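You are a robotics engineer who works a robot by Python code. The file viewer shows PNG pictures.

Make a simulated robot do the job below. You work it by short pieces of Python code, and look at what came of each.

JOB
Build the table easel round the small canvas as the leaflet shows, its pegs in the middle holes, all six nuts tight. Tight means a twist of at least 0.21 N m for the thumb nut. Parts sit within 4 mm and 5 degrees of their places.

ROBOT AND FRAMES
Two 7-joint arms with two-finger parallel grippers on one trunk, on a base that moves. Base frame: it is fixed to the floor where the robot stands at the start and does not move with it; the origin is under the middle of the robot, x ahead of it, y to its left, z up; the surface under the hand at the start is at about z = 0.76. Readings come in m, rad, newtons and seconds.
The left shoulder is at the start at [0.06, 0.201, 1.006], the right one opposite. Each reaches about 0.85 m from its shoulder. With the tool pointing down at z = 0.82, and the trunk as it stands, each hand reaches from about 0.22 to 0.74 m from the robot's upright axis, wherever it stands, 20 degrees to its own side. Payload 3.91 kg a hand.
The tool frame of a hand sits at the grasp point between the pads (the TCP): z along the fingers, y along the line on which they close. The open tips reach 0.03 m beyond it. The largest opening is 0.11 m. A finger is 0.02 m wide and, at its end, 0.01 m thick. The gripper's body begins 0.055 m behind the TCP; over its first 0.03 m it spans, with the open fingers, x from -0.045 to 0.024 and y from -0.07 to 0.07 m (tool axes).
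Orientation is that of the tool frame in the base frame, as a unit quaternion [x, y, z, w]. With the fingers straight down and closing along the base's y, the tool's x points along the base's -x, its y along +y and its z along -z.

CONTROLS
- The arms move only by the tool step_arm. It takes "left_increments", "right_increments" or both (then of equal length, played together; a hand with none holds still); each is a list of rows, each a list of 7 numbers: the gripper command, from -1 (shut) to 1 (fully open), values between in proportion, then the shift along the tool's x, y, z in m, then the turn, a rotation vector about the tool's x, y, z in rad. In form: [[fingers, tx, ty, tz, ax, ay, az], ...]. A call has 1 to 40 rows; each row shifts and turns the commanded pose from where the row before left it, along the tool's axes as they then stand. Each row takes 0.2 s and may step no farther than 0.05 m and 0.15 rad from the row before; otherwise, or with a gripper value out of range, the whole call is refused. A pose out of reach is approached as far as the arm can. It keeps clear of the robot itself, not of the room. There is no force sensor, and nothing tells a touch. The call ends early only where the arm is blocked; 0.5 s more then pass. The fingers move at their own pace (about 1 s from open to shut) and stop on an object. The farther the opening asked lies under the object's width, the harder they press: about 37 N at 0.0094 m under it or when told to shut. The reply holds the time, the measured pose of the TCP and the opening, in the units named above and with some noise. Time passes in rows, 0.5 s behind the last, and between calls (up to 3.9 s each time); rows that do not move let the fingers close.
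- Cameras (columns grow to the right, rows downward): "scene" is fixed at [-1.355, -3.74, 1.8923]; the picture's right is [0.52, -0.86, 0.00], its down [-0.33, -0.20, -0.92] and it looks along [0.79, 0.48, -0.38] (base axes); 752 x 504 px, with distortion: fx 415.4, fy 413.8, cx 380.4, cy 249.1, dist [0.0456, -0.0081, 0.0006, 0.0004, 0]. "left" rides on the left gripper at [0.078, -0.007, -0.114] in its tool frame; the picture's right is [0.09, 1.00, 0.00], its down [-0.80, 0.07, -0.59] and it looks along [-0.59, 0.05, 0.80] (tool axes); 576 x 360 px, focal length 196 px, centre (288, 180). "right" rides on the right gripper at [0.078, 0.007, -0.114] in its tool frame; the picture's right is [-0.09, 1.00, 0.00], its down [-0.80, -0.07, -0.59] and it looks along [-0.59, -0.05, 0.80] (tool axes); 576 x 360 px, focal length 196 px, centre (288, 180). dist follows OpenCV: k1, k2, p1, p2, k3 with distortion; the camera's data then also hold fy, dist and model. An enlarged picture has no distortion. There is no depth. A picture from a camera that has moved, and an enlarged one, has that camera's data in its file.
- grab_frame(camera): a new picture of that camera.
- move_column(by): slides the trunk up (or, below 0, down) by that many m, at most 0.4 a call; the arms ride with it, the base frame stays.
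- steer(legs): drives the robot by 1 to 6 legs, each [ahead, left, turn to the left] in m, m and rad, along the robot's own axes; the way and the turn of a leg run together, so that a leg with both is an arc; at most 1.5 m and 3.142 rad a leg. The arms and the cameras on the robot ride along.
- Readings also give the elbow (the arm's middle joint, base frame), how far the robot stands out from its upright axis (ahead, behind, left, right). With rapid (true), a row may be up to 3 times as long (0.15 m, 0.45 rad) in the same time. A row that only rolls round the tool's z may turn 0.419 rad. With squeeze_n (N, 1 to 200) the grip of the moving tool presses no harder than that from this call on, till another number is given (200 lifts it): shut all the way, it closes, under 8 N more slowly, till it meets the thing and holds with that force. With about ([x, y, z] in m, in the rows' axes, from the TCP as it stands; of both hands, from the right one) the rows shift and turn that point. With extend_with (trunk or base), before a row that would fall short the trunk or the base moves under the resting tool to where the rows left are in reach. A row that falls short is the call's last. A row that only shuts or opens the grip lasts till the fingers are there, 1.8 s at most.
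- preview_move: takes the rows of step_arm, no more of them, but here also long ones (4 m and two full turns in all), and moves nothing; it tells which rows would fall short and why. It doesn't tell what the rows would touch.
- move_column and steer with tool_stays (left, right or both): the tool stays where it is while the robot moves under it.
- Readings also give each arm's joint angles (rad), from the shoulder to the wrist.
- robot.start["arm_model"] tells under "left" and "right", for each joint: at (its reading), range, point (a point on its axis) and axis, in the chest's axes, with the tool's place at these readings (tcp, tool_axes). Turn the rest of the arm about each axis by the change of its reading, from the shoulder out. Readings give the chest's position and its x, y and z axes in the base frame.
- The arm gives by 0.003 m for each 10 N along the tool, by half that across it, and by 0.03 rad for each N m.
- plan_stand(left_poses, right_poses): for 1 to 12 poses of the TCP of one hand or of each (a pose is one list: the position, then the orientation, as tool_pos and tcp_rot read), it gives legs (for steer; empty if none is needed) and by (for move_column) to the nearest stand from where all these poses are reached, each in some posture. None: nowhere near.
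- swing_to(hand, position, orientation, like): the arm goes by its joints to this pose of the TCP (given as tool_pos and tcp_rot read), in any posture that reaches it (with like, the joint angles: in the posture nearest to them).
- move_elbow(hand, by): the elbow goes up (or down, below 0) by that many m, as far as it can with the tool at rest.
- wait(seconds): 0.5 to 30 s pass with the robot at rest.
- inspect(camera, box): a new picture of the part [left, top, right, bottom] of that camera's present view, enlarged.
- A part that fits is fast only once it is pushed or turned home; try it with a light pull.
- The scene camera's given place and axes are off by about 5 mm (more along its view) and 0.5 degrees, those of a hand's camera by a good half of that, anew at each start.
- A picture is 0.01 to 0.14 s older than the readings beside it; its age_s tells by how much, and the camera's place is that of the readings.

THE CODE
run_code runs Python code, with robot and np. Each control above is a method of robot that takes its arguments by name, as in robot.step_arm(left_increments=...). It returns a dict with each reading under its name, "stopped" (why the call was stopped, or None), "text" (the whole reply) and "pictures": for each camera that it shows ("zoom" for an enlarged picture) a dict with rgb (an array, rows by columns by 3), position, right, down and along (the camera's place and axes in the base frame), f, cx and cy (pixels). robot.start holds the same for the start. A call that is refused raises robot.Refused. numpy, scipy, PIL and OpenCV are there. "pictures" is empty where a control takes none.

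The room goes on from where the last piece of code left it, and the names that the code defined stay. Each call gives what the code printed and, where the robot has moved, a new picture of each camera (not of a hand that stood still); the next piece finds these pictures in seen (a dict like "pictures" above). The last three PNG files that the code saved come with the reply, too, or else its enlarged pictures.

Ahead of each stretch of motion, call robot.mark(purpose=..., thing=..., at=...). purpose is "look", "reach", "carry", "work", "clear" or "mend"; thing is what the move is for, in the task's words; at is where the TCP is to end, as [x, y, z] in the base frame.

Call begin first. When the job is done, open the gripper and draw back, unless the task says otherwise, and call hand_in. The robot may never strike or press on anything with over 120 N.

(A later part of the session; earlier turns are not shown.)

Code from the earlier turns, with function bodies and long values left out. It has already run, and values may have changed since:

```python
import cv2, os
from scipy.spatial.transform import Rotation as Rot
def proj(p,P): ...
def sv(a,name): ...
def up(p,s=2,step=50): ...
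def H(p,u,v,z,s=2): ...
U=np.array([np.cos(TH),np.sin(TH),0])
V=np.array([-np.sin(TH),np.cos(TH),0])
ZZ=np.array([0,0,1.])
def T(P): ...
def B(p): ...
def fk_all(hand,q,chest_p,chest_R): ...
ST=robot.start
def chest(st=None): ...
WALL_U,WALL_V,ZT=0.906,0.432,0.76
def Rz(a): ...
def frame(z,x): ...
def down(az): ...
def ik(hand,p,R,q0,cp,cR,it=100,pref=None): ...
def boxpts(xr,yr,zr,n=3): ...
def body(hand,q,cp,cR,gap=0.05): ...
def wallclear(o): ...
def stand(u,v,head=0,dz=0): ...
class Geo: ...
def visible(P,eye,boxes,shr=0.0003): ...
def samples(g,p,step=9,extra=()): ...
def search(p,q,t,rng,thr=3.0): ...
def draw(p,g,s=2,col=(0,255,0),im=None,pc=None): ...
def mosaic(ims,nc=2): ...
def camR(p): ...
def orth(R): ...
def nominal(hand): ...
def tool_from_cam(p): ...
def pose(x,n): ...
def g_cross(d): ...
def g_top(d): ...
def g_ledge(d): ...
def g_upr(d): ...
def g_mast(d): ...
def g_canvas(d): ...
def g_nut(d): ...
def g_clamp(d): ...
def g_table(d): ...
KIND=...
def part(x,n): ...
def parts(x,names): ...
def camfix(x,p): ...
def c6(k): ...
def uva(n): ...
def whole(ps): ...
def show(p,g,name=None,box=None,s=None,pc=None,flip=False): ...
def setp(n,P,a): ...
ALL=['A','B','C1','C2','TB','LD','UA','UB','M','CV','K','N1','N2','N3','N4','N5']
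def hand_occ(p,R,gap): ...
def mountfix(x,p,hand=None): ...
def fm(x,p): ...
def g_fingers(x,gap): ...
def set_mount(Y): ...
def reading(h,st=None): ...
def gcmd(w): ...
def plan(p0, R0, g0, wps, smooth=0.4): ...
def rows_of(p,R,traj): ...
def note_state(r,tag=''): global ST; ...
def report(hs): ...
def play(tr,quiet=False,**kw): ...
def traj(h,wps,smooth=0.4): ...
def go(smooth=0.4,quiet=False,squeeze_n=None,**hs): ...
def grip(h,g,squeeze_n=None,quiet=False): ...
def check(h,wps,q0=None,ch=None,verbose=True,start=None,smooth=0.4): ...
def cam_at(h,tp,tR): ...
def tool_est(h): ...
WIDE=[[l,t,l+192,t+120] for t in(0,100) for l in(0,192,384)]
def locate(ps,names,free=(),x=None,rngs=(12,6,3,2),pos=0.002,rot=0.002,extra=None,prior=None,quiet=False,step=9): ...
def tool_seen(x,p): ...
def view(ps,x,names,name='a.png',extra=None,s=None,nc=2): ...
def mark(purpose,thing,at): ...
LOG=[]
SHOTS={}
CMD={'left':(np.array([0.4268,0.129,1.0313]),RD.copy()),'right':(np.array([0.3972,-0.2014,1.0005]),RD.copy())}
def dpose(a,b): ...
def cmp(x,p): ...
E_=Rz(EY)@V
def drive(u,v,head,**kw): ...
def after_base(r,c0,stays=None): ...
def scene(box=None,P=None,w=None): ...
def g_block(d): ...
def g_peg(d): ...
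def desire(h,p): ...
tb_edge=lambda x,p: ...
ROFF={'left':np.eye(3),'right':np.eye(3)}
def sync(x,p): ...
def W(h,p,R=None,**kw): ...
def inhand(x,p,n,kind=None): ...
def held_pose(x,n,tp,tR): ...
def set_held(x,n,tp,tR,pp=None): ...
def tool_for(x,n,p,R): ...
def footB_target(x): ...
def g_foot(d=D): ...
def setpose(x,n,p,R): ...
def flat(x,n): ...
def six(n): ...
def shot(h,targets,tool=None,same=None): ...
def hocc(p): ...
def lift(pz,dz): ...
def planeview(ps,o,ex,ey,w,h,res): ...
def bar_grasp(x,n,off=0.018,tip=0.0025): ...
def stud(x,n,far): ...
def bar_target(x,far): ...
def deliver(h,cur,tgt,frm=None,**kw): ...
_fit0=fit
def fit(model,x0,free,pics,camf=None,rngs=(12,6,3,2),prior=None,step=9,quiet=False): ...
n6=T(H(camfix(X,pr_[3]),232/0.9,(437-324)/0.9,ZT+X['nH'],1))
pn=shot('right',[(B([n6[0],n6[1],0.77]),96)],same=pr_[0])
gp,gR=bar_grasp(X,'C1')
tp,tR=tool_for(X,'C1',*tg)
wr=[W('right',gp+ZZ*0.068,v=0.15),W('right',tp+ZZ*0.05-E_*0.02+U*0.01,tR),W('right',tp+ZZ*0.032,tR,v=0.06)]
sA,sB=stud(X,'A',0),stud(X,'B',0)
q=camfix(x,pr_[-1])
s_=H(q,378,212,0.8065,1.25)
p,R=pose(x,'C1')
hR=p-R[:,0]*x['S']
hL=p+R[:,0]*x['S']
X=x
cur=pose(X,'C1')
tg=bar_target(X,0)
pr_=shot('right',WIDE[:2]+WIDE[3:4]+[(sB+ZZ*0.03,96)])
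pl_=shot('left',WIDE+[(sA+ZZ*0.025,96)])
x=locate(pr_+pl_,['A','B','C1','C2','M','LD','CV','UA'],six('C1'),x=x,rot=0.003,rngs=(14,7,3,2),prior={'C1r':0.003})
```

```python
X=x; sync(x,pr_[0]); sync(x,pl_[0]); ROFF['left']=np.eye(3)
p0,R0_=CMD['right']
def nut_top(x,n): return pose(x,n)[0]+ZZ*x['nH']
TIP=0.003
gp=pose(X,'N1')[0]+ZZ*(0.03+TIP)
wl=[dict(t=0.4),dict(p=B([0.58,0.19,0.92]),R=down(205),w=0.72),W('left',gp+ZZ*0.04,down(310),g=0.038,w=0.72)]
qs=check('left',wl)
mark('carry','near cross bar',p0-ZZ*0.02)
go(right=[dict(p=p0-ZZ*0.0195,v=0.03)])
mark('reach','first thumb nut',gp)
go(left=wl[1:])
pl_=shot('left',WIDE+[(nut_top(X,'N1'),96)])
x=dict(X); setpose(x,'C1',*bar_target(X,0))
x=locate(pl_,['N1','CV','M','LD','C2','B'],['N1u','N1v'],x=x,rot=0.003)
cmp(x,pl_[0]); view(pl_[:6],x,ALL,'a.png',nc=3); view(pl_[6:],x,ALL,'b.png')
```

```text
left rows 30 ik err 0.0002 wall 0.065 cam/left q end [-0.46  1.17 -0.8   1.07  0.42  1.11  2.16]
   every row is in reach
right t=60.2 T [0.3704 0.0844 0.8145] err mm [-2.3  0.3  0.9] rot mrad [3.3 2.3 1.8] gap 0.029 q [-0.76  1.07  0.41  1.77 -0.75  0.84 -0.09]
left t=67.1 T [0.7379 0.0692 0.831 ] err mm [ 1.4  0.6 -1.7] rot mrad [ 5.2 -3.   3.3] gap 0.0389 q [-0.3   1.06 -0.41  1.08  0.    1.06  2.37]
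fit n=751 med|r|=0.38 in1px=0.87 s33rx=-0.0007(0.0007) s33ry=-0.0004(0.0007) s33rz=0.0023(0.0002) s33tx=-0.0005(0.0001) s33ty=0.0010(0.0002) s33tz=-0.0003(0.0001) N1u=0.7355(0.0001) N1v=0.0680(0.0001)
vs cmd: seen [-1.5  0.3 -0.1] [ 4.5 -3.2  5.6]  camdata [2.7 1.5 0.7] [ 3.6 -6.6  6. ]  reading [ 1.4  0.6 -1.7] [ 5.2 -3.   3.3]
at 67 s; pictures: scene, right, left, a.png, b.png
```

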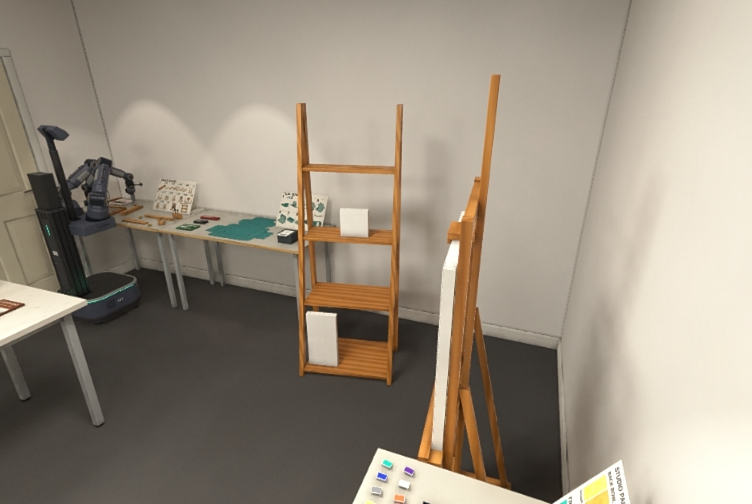

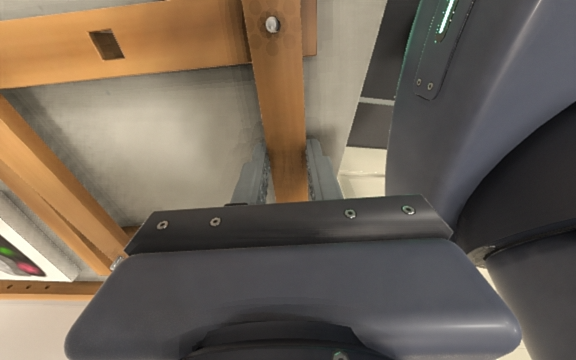

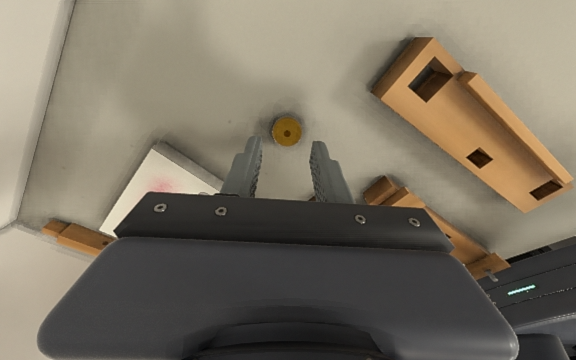

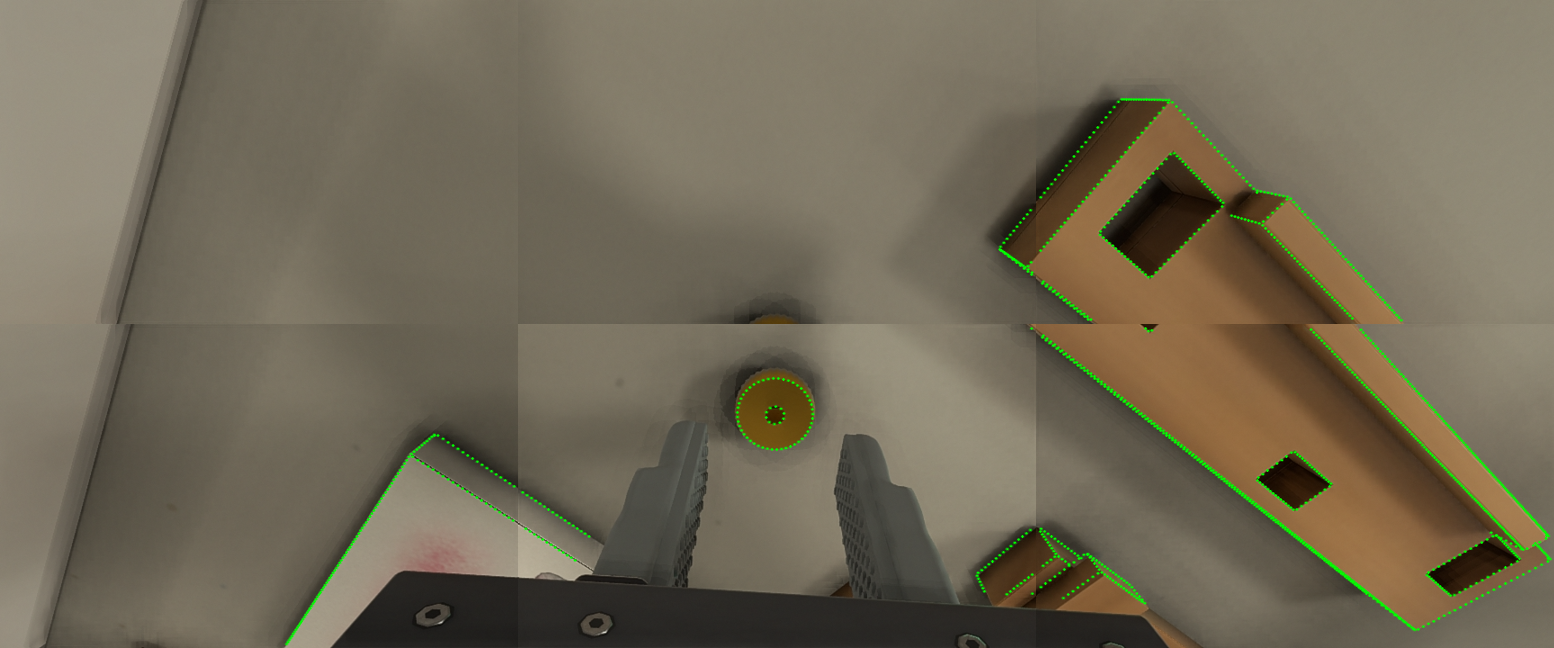

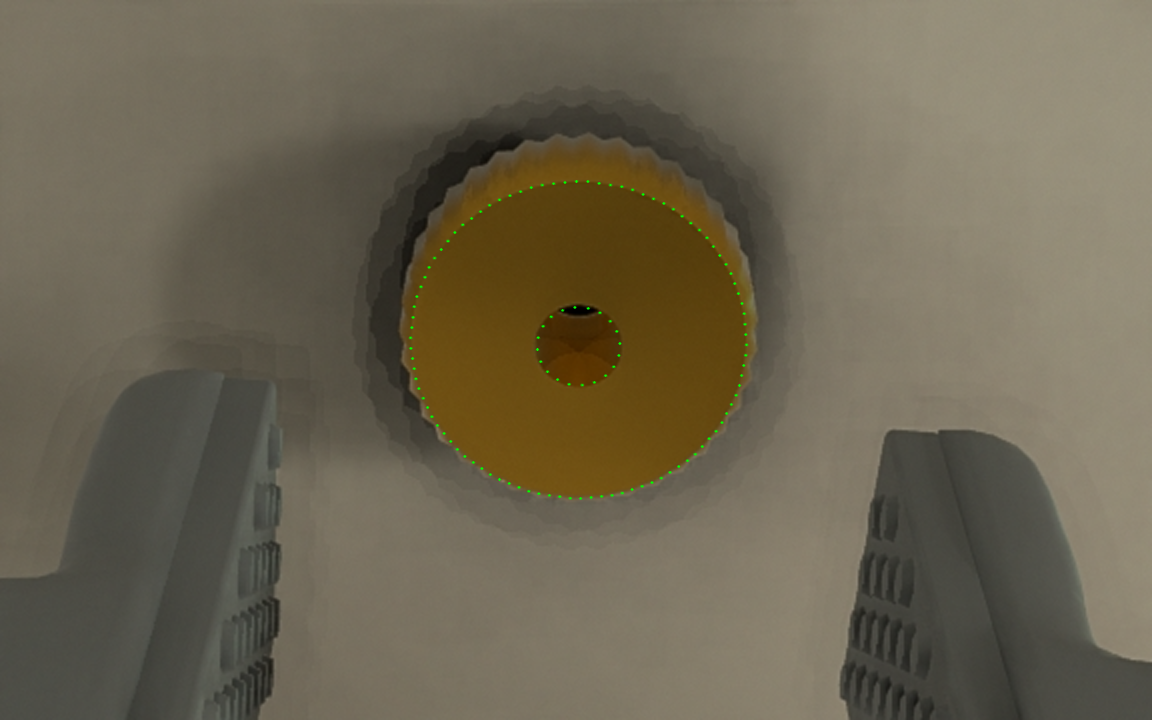

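```python
X=x; sync(x,pl_[0])
gp=pose(X,'N1')[0]+ZZ*(0.03+TIP)
mark('reach','first thumb nut',gp)
go(left=[W('left',gp,down(310),v=0.06)])
grip('left',0.0,squeeze_n=20)
def az_for(h,p,q7,az0):
    q=np.array(ST[h+'_joint angles']); az=az0; s=1 if h=='left' else -1
    for i in range(4):
        q,e=ik(h,p,down(az),q,*chest()); az+=s*np.degrees(q7-q[6])
    return az
sA=stud(X,'A',1); ZS=ZT+X['fH']+0.026
hov=np.r_[sA[:2],ZS+0.008+0.03+TIP]
az=az_for('left',hov,2.8,310); print(az)
wl=[W('left',gp+ZZ*0.06,v=0.15),W('left',hov+ZZ*0.012,down(az)),W('left',hov,v=0.05)]
check('left',wl)
mark('carry','first thumb nut',hov)
go(left=wl)
tp=tool_est('left')[0]
pl_=shot('left',WIDE+[(tp-ZZ*0.03,96)]); pr_=shot('right',WIDE[:2]+WIDE[3:4])
x=locate(pl_+pr_,['A','B','C1','C2','M','CV','UA'],uva('A')+uva('B')+uva('C2')+uva('C1'),rot=0.003)
cmp(x,pl_[0])
tp,tR=tool_seen(x,pl_[0]); setpose(x,'N1',tp+tR[:,2]*(0.03+TIP),np.eye(3))
x=fit(lambda x,p:part(x,'N1'),x,['N1u','N1v','N1z'],pl_[-1:],camf=camfix,step=5)
print('nut in tool',tR.T@(pose(x,'N1')[0]-tp)*1000,'nut-stud',T(pose(x,'N1')[0]-stud(x,'A',1))*1000)
view(pl_[:6],x,ALL,'a.png',nc=3); view(pl_[6:],x,ALL,'b.png')
```

```text
left t=69.1 T [0.7379 0.0699 0.7941] err mm [0.9 2.2 1. ] rot mrad [ 8.6 -8.   2.6] gap 0.0389 q [-0.17  1.1  -0.18  1.08 -0.23  1.    2.49]
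left t=70.5 T [0.7381 0.0702 0.7941] err mm [1.2 2.5 1. ] rot mrad [ 1.  -1.2  0. ] gap 0.0259 q [-0.16  1.1  -0.18  1.08 -0.22  1.01  2.48]
347.00830531691213
left rows 12 ik err 0.0001 wall 0.091 cam/back q end [-0.08  0.52 -0.42  1.84 -0.19  0.73  2.79]
   every row is in reach
left t=73.2 T [0.5571 0.2371 0.8498] err mm [-0.3  1.8  1.8] rot mrad [5.3 0.7 2.2] gap 0.0259 q [-0.09  0.52 -0.43  1.84 -0.19  0.74  2.78]
fit n=1532 med|r|=0.23 in1px=0.90 s34rx=0.0008(0.0006) s34ry=0.0010(0.0006) s34rz=0.0006(0.0003) s34tx=0.0002(0.0001) s34ty=0.0004(0.0002) s34tz=0.0001(0.0001) s35rx=0.0008(0.0006) s35ry=-0.0010(0.0009) s35rz=0.0006(0.0007) s35tx=-0.0009(0.0002) s35ty=0.0010(0.0002) s35tz=0.0007(0.0001) Au=0.4525(0.0001) Av=0.2180(0.0002) Aa=0.1770(0.0014) Bu=0.4869(0.0001) Bv=0.0229(0.0002) Ba=-2.9647(0.0007) C2u=0.5732(0.0000) C2v=0.1393(0.0001) C2a=1.7447(0.0004) C1u=0.3666(0.0002) C1v=0.1019(0.0002) C1a=1.7492(0.0020)
vs cmd: seen [-1.3  0.7  0.1] [6.3 1.5 2.8]  camdata [3.1 1.  0.6] [ 4.7 -2.2  3.4]  reading [-0.3  1.8  1.8] [5.3 0.7 2.2]
fit n=115 med|r|=0.32 in1px=0.82 N1u=0.5557(0.0001) N1v=0.2362(0.0000) N1z=0.8140(0.0002)
nut in tool [-0.2931  0.0379 34.0809] nut-stud [ 0.0389 -0.2345 33.138 ]
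at 73 s; pictures: scene, left, a.png, b.png
```

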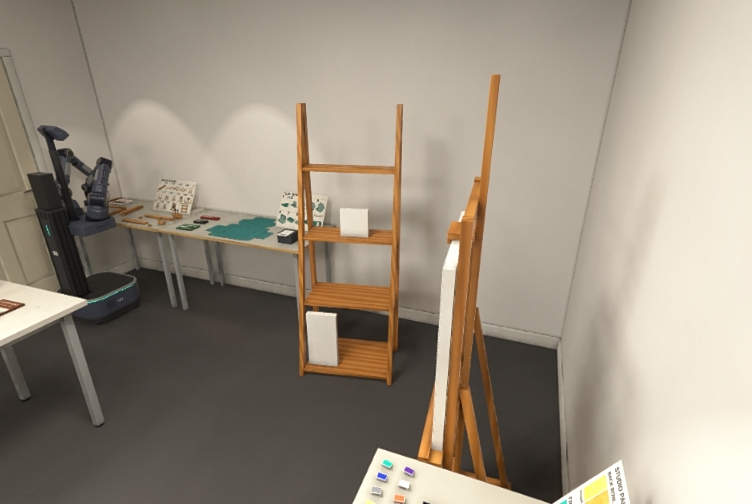

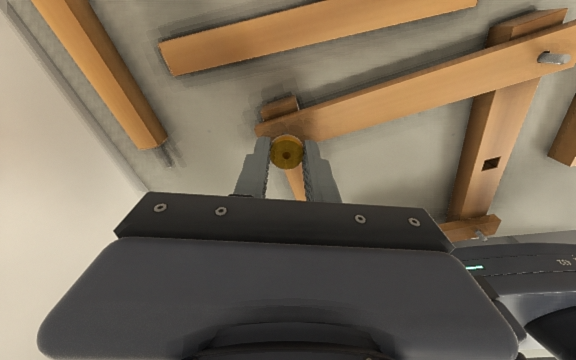

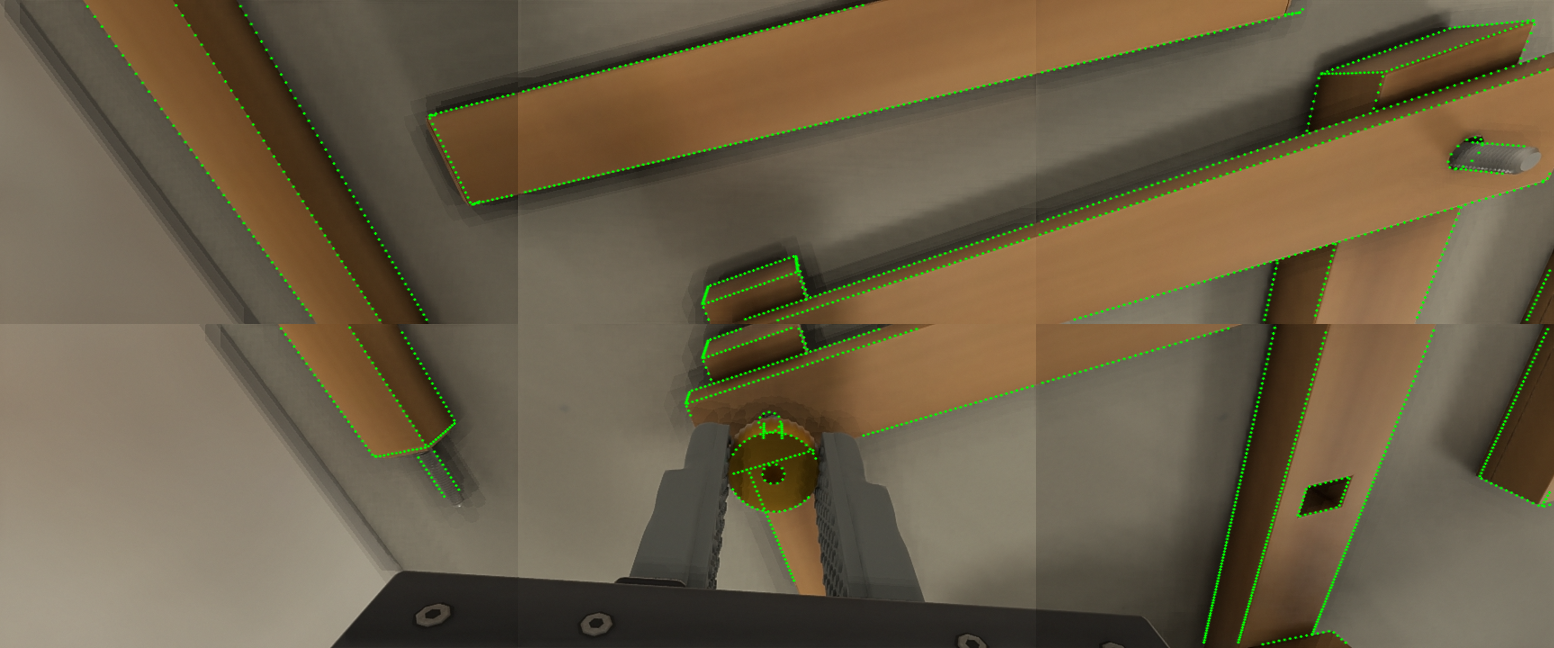

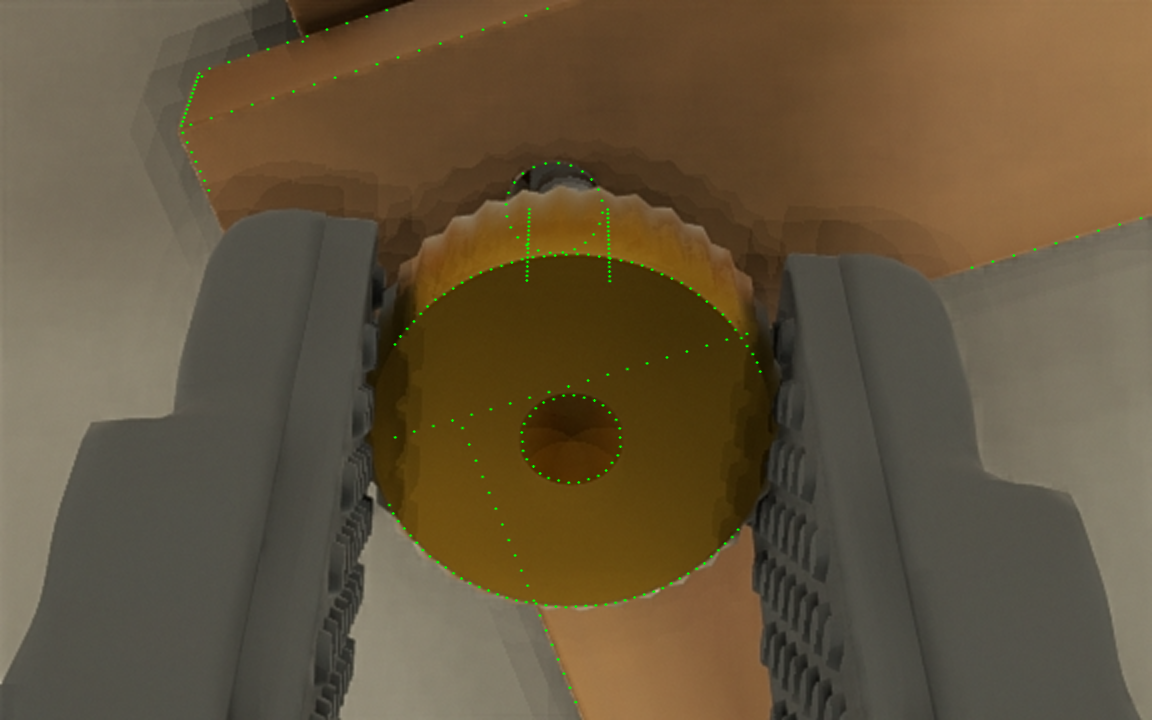

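```python
X=x; sync(x,pl_[0])
def g_nut(d):
    g=Geo().circle([0,0,d['nH']],ZZ,d['nR'],24).circle([0,0,d['nH']],ZZ,0.0033,10)
    r=0.0135
    for a in(0,30,60):
        b=Geo().add_box((-r*.966,r*.966),(-r*.26,r*.26),(0.004,d['nH']),False)
        g=g+b.at(np.zeros(3),Rz(a))+b.at(np.zeros(3),Rz(a+90))
    return g
for n in('N1','N2','N3','N4','N5','N6'): KIND[n]=g_nut
FRAME=['A','B','C1','C2']
def nut_state(h,n,axis,names,free=(),zg=None,name='b.png'):
    global X
    tp,tR=tool_est(h)
    ps=shot(h,WIDE+[(tp-ZZ*0.03,96)])
    x=dict(X); setpose(x,n,np.r_[axis(X)[:2],tp[2]-0.033 if zg is None else zg],np.eye(3))
    x=locate(ps,names,free,x=x,rot=0.003,quiet=True,extra=lambda x,p:part(x,n).occ())
    tp,tR=tool_seen(x,ps[0]); a=T(axis(x)); x[n+'u'],x[n+'v']=a[0],a[1]
    x=fit(lambda x,p:part(x,n),x,[n+'z'],ps[-1:],camf=camfix,step=5,quiet=True,rngs=(20,10,4,2))
    y=fit(lambda x,p:part(x,n),x,[n+'u',n+'v',n+'z'],ps[-1:],camf=camfix,step=5,quiet=True,rngs=(6,3,2))
    print(n,'bottom z on axis %.4f'%x[n+'z'],'free',T(pose(y,n)[0]-axis(x)*[1,1,0])*[1000,1000,1],'in tool mm',(tR.T@(pose(x,n)[0]-tp)*1000).round(1),'tool-axis mm',(T(tp+0.025*tR[:,2]-axis(x))[:2]*1000).round(1),'seen-cmd',*dpose((tp,tR),ps[0]['cmd']))
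    if name: view(ps[-1:],x,names+[n],name)
    return x,ps
p0,R0_=CMD['left']
mark('carry','first thumb nut',p0-ZZ*0.01)
go(left=[dict(p=p0-ZZ*0.010+V*0.0002,v=0.015)])
axA1=lambda x:stud(x,'A',1)
x,pl_=nut_state('left','N1',axA1,FRAME+['M','UA'])
```

```text
left t=74.9 T [0.5589 0.2357 0.8379] err mm [ 1.5  0.1 -0.1] rot mrad [5.3 0.7 2.2] gap 0.0259 q [-0.08  0.54 -0.43  1.84 -0.18  0.71  2.78]
N1 bottom z on axis 0.8031 free [ 0.3011 -0.0666  0.8036] in tool mm [-0.6  0.  34.7] tool-axis mm [ 0.7 -0.1] seen-cmd [-1.   0.7 -0.2] [5.9 1.3 2. ]
at 75 s; pictures: scene, left, b.png
```

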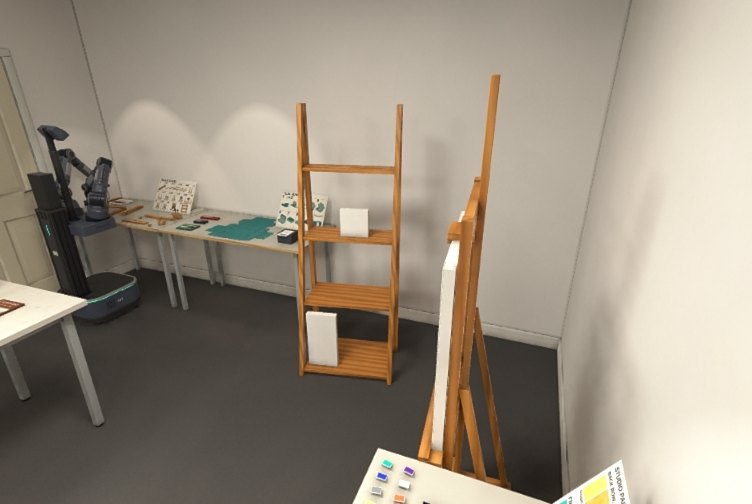

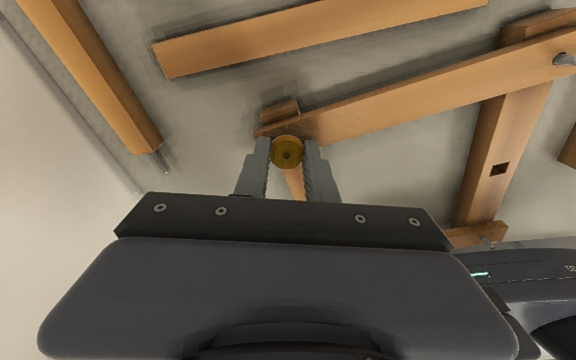

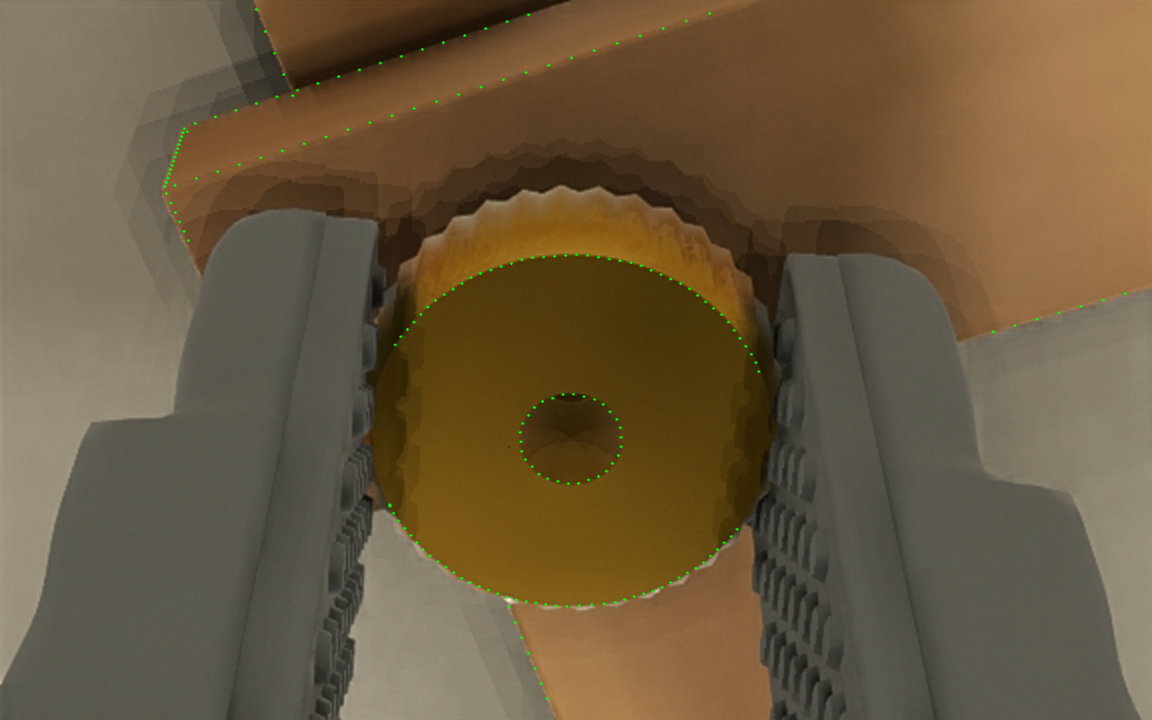

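```python
X=x; sync(x,pl_[0]); p0,R0_=CMD['left']
mark('carry','first thumb nut',p0-ZZ*0.005)
go(left=[dict(p=p0-ZZ*0.005-U*0.0003,v=0.012)])
x,pl_=nut_state('left','N1',axA1,FRAME+['M','UA'])
```

```text
left t=76.0 T [0.5588 0.2372 0.832 ] err mm [ 1.6  1.7 -1. ] rot mrad [5.3 0.7 2.2] gap 0.0259 q [-0.04  0.55 -0.4   1.84 -0.21  0.69  2.79]
N1 bottom z on axis 0.7981 free [0.1567 0.2696 0.7983] in tool mm [-0.4  0.3 34.4] tool-axis mm [0.5 0.2] seen-cmd [-0.9  1.  -0.5] [6.3 0.9 2. ]
at 76 s; pictures: scene, left, b.png
```

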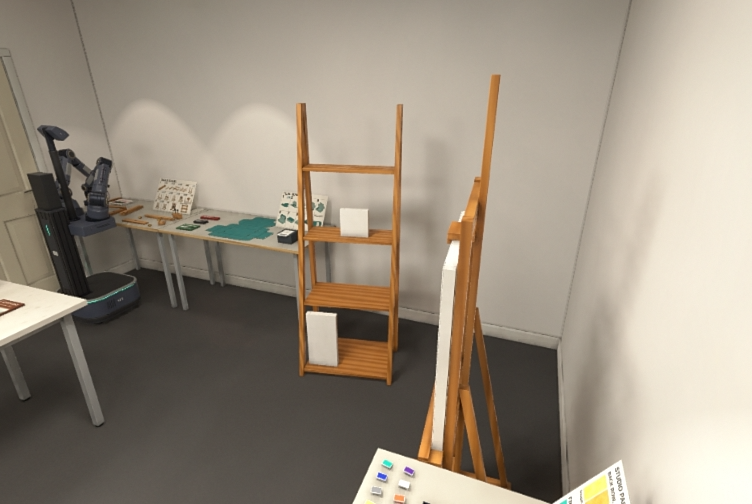

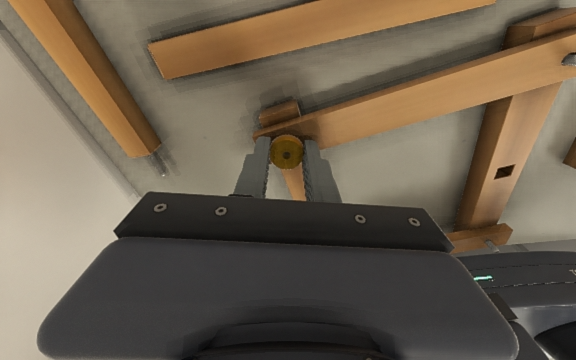

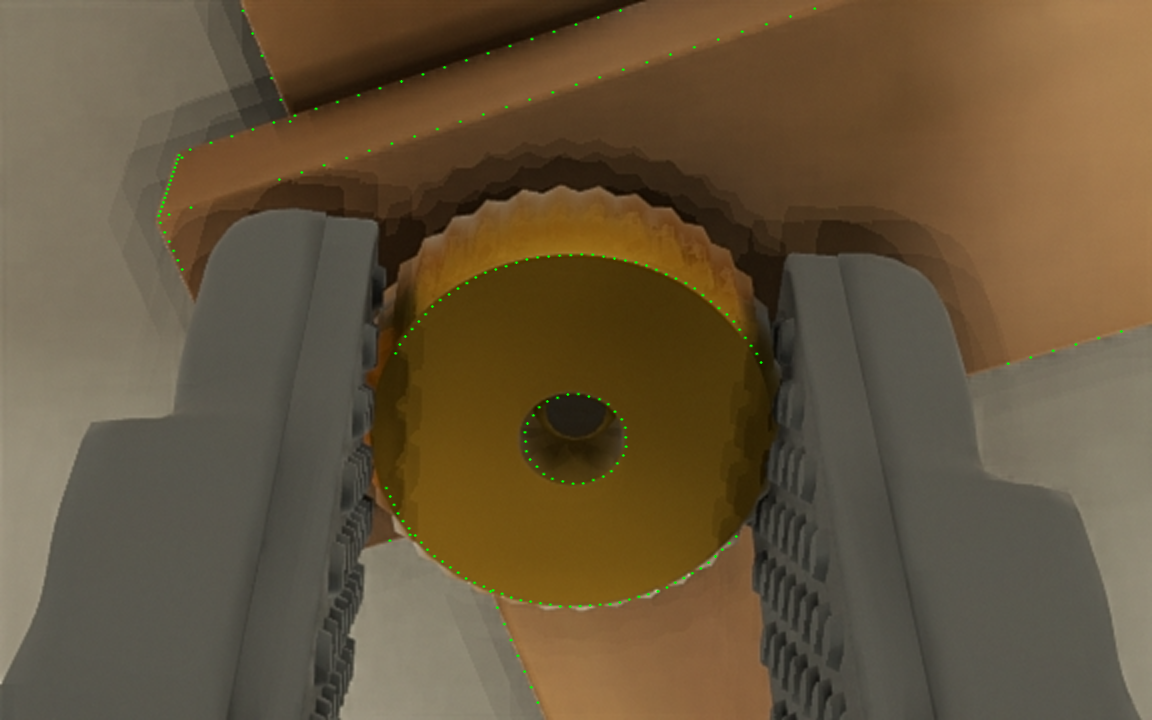

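```python
X=x; sync(x,pl_[0]); p0,R0_=CMD['left']
mark('carry','first thumb nut',p0-ZZ*0.005)
go(left=[dict(p=p0-ZZ*0.005,v=0.012)])
x,pl_=nut_state('left','N1',axA1,FRAME+['M','UA'])
print([l for l in ST['text'].split('\n') if 'allow' in l])
```

```text
left t=76.9 T [0.5582 0.2357 0.8321] err mm [1.1 0.1 4.1] rot mrad [5.3 0.7 2.2] gap 0.0259 q [-0.04  0.55 -0.4   1.84 -0.21  0.69  2.79]
N1 bottom z on axis 0.7966 free [ 0.1448 -0.0638  0.7969] in tool mm [-0.5  0.  34.4] tool-axis mm [ 0.5 -0.1] seen-cmd [-0.9  0.7  3.1] [5.7 1.2 1.8]
["left joints allow a turn about the tool's z of: [6.283, -1.047]"]
at 77 s; pictures: scene, b.png
```

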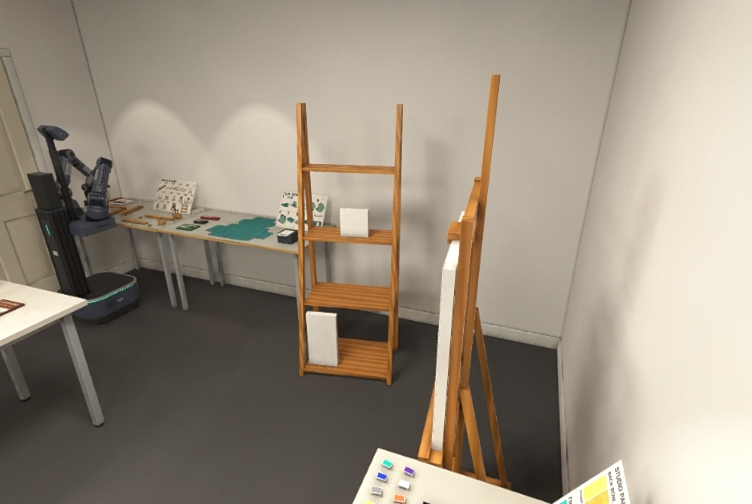

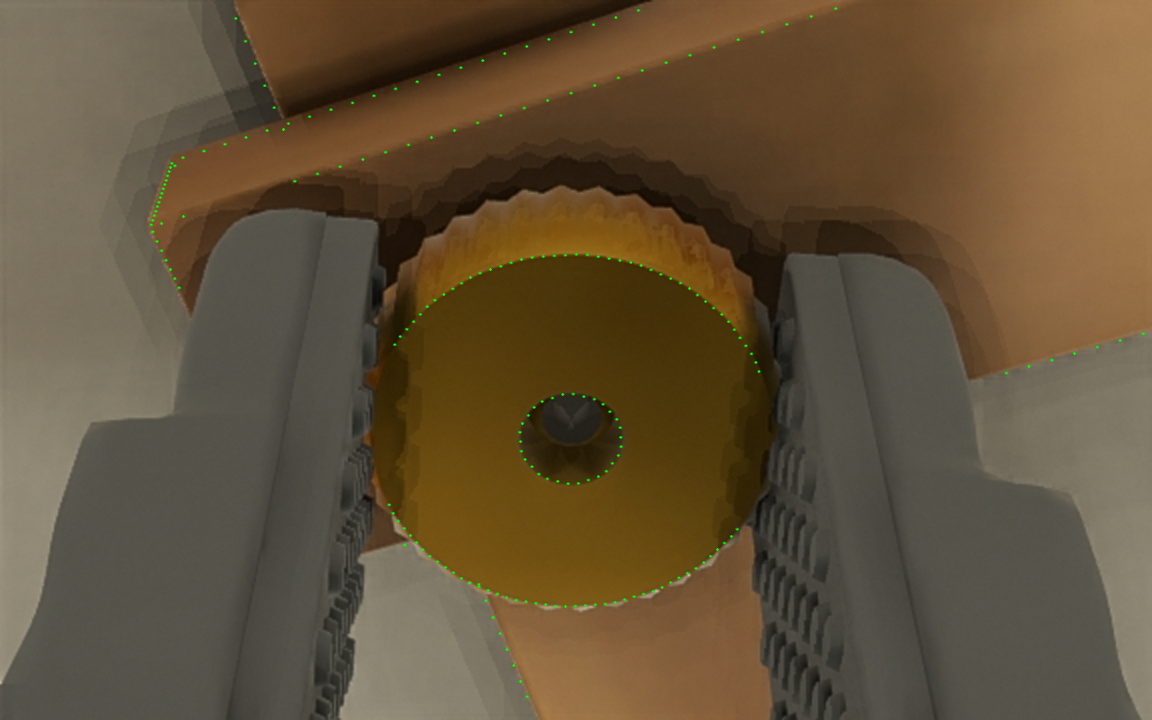

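```python
X=x
def rows_of(p,R,traj):
    rows=[]
    for p1,R1,g in traj:
        rows.append([gcmd(g)]+[round(float(v),8) for v in R.T@(p1-p)]+[round(float(v),8) for v in Rot.from_matrix(R.T@R1).as_rotvec()]); p,R=p1,R1
    return rows
def roll_traj(p,R,ang,g,wmax=0.41):
    n=int(np.ceil(abs(ang)/wmax))+1; w=np.ones(n); w[0]=w[-1]=0.5; a=np.cumsum(w)/w.sum()*ang
    return [(p,R@Rot.from_rotvec([0,0,t]).as_matrix(),g) for t in a]
mark('work','first thumb nut',CMD['left'][0])
r=play({'left':roll_traj(*CMD['left'],5.6,0.0)})
report(['right'])
x,pl_=nut_state('left','N1',axA1,FRAME+['M','UA','CV'])
```

```text
left t=80.3 T [0.558  0.2368 0.8308] err mm [0.9 1.3 2.8] rot mrad [ 2.8 -5.5  4.1] gap 0.0259 q [ 0.83  0.65  0.76  1.85 -0.99  1.   -2.21]
right t=80.3 T [0.3703 0.0847 0.8144] err mm [-2.4  0.6  0.8] rot mrad [ 4.7  0.8 -1. ] gap 0.029 q [-0.76  1.07  0.41  1.77 -0.75  0.84 -0.08]
N1 bottom z on axis 0.7961 free [-0.0195 -0.5435  0.7956] in tool mm [-0.4 -0.4 34. ] tool-axis mm [ 0.4 -0.2] seen-cmd [-1.2  0.6  2.1] [ 6.  -9.5  4.2]
at 80 s; pictures: scene, left, b.png
```

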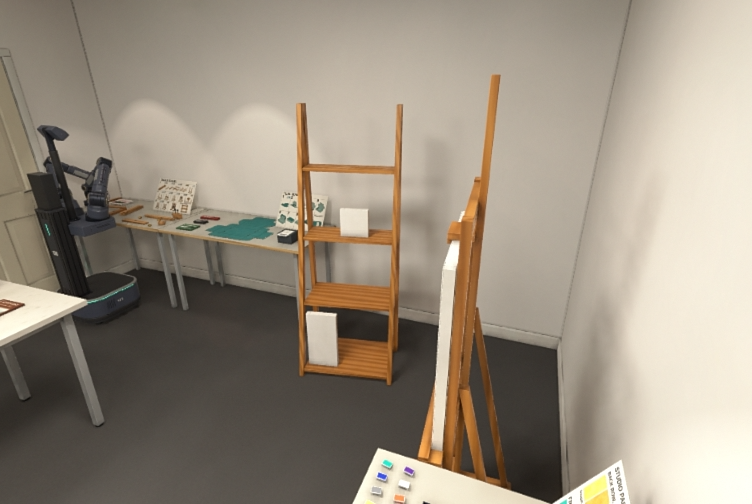

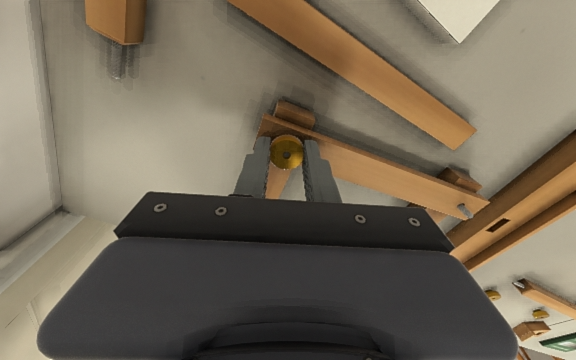

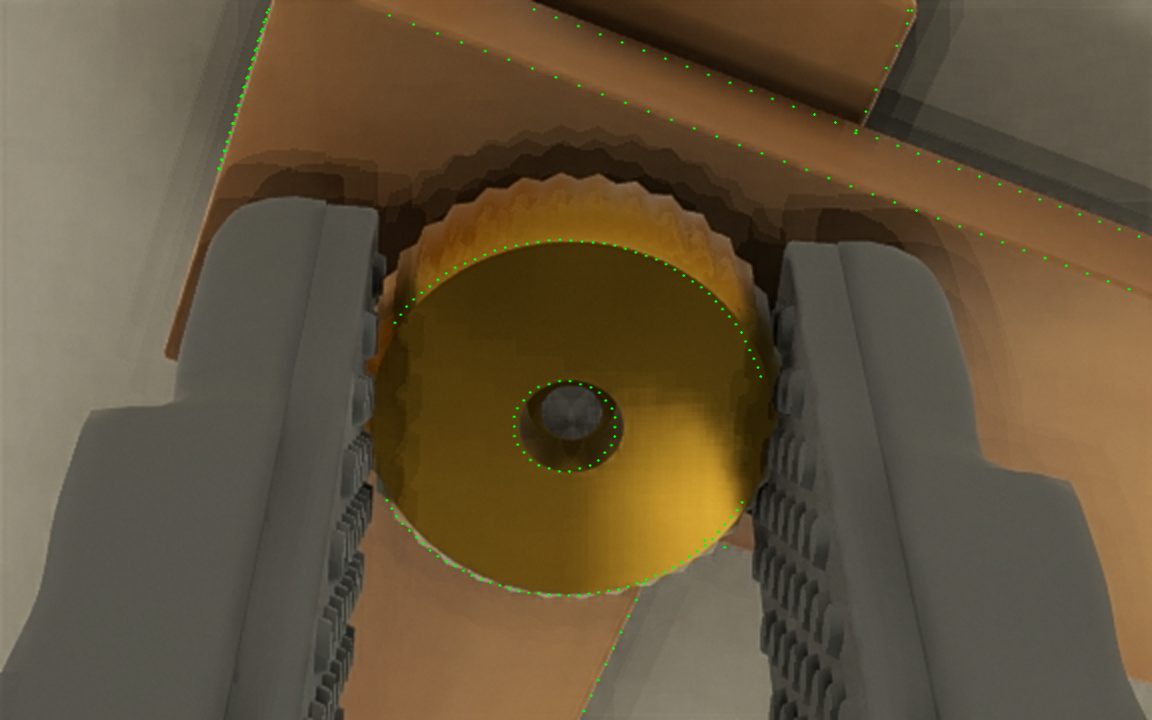

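```python
X=x
for l in LOG[-3:]: print(T(np.array(l[1]['left_elbow'])),T(np.array(l[1]['right_elbow'])))
def armclear(st=None):
    st=st or ST; o={h:body(h,st[h+'_joint angles'],*chest(st),st[h+'_finger_gap']) for h in('left','right')}
    return wallclear(o['left']),between(o['left'],o['right'])
def between(a,b):
    return min((float(np.linalg.norm(P[:,None]-Q[None],axis=-1).min()-r-s),k+'-'+m) for k,(P,r) in a.items() for m,(Q,s) in b.items())
print(armclear()); print(ST['text'])
def gauge(p):
    # stud tip height above the nut's top face, from one close picture
    tp,tR=tool_from_cam(p)
    def m(x,p): 
        c=tp+tR@np.array([x['x'],x['y'],x['z']]); return Geo().circle(c,tR[:,2],X['nR'],24).circle(c,tR[:,2],0.0033,12)
    y=fit(m,dict(x=0,y=0,z=0.0205),['x','y','z'],[p],step=4,quiet=True,rngs=(20,10,4,2))
    c=tp+tR@np.array([y['x'],y['y'],y['z']]); (u,v),_=proj(p,c)
    im=p['rgb'][int(v)-45:int(v)+45,int(u)-45:int(u)+45]; im=cv2.resize(im,None,fx=5,fy=5,interpolation=cv2.INTER_CUBIC).astype(float)
    im=np.clip((im-im.min())*255/(np.percentile(im,99)-im.min()),0,255).astype(np.uint8)
    for d in range(-4,4):
        w=(proj(p,c-tR[:,2]*d*0.001)[0]-[int(u)-45,int(v)-45])*5; cv2.line(im,(int(w[0])-6,int(w[1])),(int(w[0])+6,int(w[1])),(255,0,0) if d else (0,255,0),1)
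    return y,im
ims=[gauge(SHOTS[k][-1]) for k in list(SHOTS)[-3:]]; print([i[0] for i in ims]); sv(mosaic([i[1] for i in ims],3),'a.png')
```

```text
[0.3589 0.2135 1.2816] [ 0.3884 -0.1455  1.229 ]
[0.358  0.2144 1.2793] [ 0.3908 -0.1473  1.231 ]
[0.324  0.3557 1.207 ] [ 0.3927 -0.1487  1.2286]
((np.float64(0.005410268531682243), 'elbow/left'), (0.06344761633461243, 'upper-wrist'))
time_s: 80.3
left_tool_pos: [0.5052, 0.335, 0.8308]
left_tcp_rot: [0.949, 0.314, 0.001, 0.001]
left_finger_gap: 0.0259
left_joint angles: [0.827, 0.651, 0.763, 1.847, -0.988, 0.995, -2.21]
left_elbow: [0.2534, 0.409, 1.207]
right_tool_pos: [0.3485, 0.1511, 0.8144]
right_tcp_rot: [0.821, -0.571, 0.001, 0.002]
right_finger_gap: 0.029
right_joint angles: [-0.764, 1.066, 0.407, 1.768, -0.754, 0.841, -0.084]
right_elbow: [0.4133, -0.0743, 1.2286]
left joints allow a turn about the tool's z of: [0.873, -6.283]
trunk travel left (down, up): [-0.45, 0.14]
robot x, y, heading: [0.131, -0.0539, 0.165]
stands out: [0.528, 0.287, 0.516, 0.298]
chest position: [0.1301, -0.0511, 1.0065]
chest axes: [[0.9861, 0.166, -0.0014], [-0.166, 0.9861, -0.0013], [0.0012, 0.0015, 1.0]]
[{'x': -0.0005139267274200342, 'y': 3.927449959223057e-05, 'z': 0.020975491159919975}, {'x': -0.0005292908526207951, 'y': 4.499223691845929e-05, 'z': 0.02100795696720103}, {'x': -0.0003645911776654383, 'y': 5.1787889284116605e-05, 'z': 0.02076280873203585}]
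at 80 s; pictures: a.png
```

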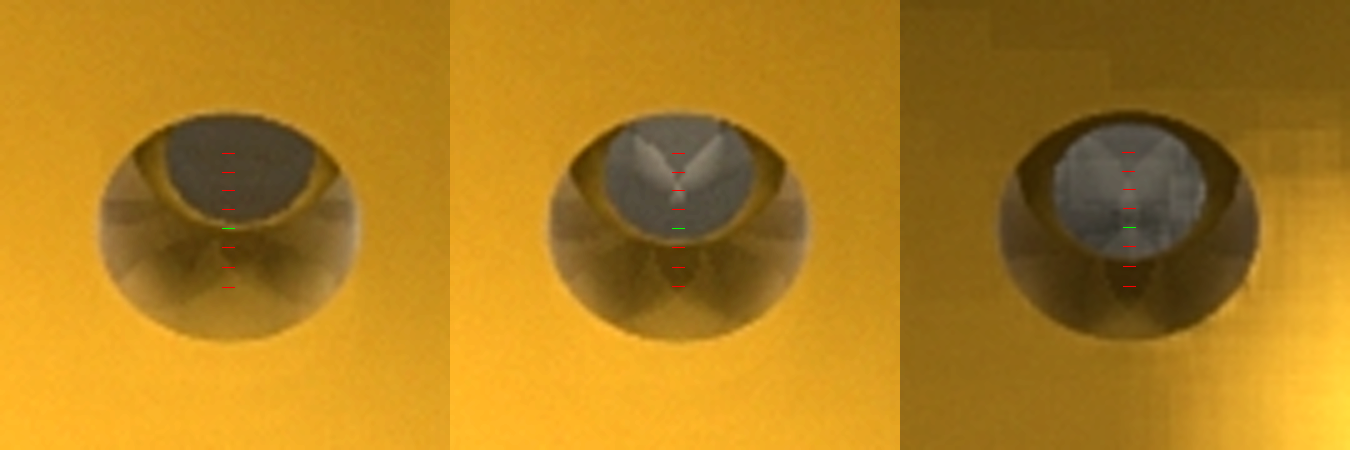

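```python
q0=np.array(LOG[-2][1]['left_joint angles']); p,R=LOG[-2][2]['left']
q=q0.copy()
for pp,RR,g in roll_traj(p,R,5.6,0):
    q,e=ik('left',pp,RR,q,*chest()); print(q.round(2),T(fk_all('left',q,*chest())[2][3]))
a=scene([25,120,125,200]); sv(up(a,1.5),'a.png')
```

```text
[-0.    0.56 -0.34  1.84 -0.25  0.68  2.63] [0.3619 0.2217 1.2753]
[ 0.07  0.55 -0.24  1.84 -0.33  0.7   2.3 ] [0.3581 0.2351 1.2727]
[ 0.15  0.54 -0.14  1.84 -0.41  0.71  1.96] [0.3547 0.2477 1.2696]
[ 0.22  0.54 -0.05  1.84 -0.48  0.73  1.62] [0.3515 0.2595 1.2659]
[ 0.3   0.54  0.04  1.84 -0.54  0.75  1.27] [0.3485 0.2708 1.2618]
[ 0.36  0.54  0.13  1.84 -0.6   0.77  0.91] [0.3456 0.2816 1.2573]
[ 0.43  0.55  0.22  1.84 -0.66  0.79  0.56] [0.343  0.292  1.2523]
[ 0.5   0.56  0.3   1.84 -0.71  0.82  0.2 ] [0.3404 0.3022 1.2469]
[ 0.56  0.57  0.39  1.84 -0.76  0.84 -0.16] [0.3379 0.3121 1.2411]
[ 0.62  0.58  0.47  1.84 -0.81  0.87 -0.53] [0.3355 0.3218 1.2347]
[ 0.67  0.6   0.54  1.84 -0.86  0.9  -0.89] [0.3332 0.3314 1.2277]
[ 0.73  0.62  0.62  1.84 -0.91  0.93 -1.26] [0.331  0.3408 1.2202]
[ 0.77  0.64  0.69  1.84 -0.95  0.96 -1.63] [0.3289 0.35   1.2121]
[ 0.82  0.67  0.76  1.84 -0.99  0.99 -2.01] [0.3269 0.359  1.2034]
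[ 0.84  0.68  0.79  1.84 -1.01  1.01 -2.19] [0.3259 0.3634 1.1988]
at 80 s; pictures: a.png
```

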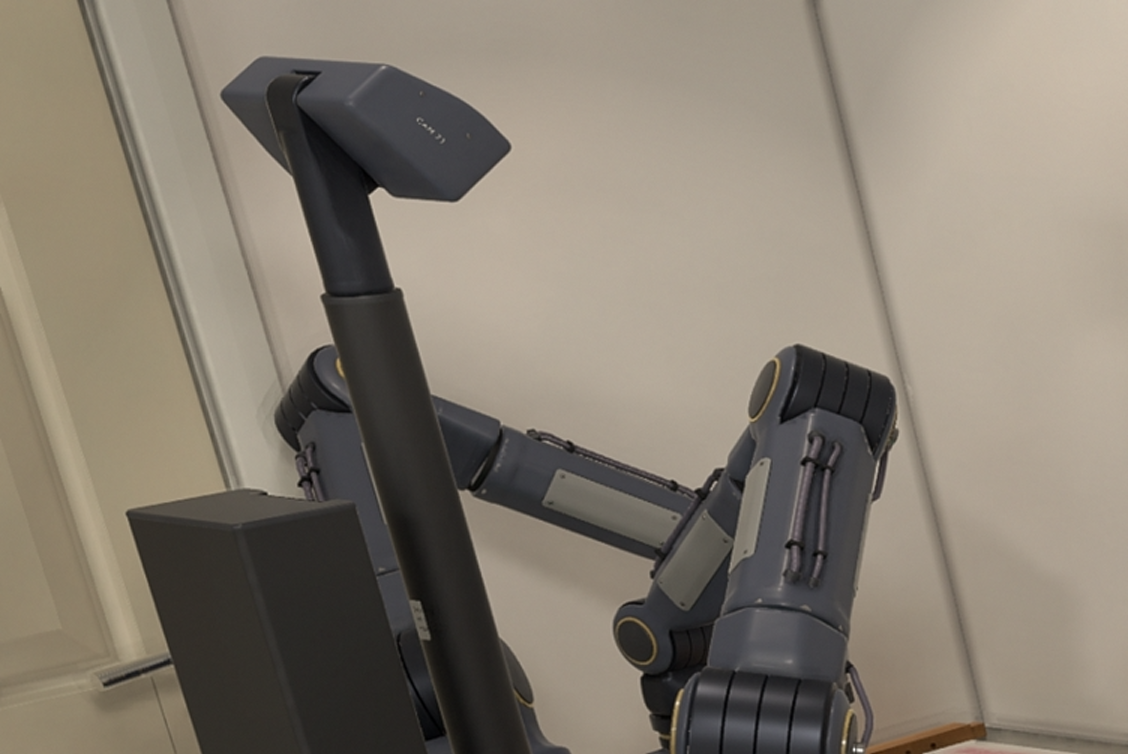

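```python
def stroke(h,back,fwd,gopen=0.035,wmax=0.41,**kw):
    p,R=CMD[h]; tr=[]
    if back:
        tr=[(p,R,gopen)]+roll_traj(p,R,-back,gopen); R=tr[-1][1]; tr+=[(p,R,0.0)]
    tr+=roll_traj(p,R,fwd,0.0,wmax)
    r=play({h:tr},**kw); print('   elbow',T(np.array(ST[h+'_elbow'])),'clear',armclear()); return r
def close_pic(h):
    tp,tR=tool_est(h); return shot(h,[[240,124,336,184]])[0]
GA=[]
def note_gauge(h):
    y,im=gauge(close_pic(h)); GA.append(im); print('   nut top in tool mm',np.round([y['x']*1e3,y['y']*1e3,y['z']*1e3],1)); sv(mosaic(GA[-4:],min(4,len(GA))),'a.png')
GA=[ims[-1][1]]
mark('work','first thumb nut',CMD['left'][0])
stroke('left',5.6,4.5); note_gauge('left')
stroke('left',4.5,4.5); note_gauge('left')
```

```text
left t=88.0 T [0.5583 0.2374 0.8272] err mm [ 1.2  1.8 -0.8] rot mrad [ 4.2 -6.1 -2.8] gap 0.0259 q [ 0.71  0.6   0.59  1.85 -0.89  0.91 -1.18]
   elbow [0.3287 0.3316 1.2245] clear ((np.float64(0.02660267604430843), 'elbow/left'), (0.060514565800885, 'upper-wrist'))
   nut top in tool mm [ 0.1  0.  17.9]
left t=95.1 T [0.5578 0.2368 0.8283] err mm [0.7 1.2 0.3] rot mrad [ 7.3 -3.6 -2.8] gap 0.0267 q [ 0.7   0.6   0.58  1.85 -0.89  0.91 -1.18]
   elbow [0.3295 0.3338 1.2263] clear ((np.float64(0.026884341665886928), 'elbow/left'), (0.06059281914863605, 'upper-wrist'))
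   nut top in tool mm [-0.6  0.  19. ]
at 95 s; pictures: scene, left, a.png
```

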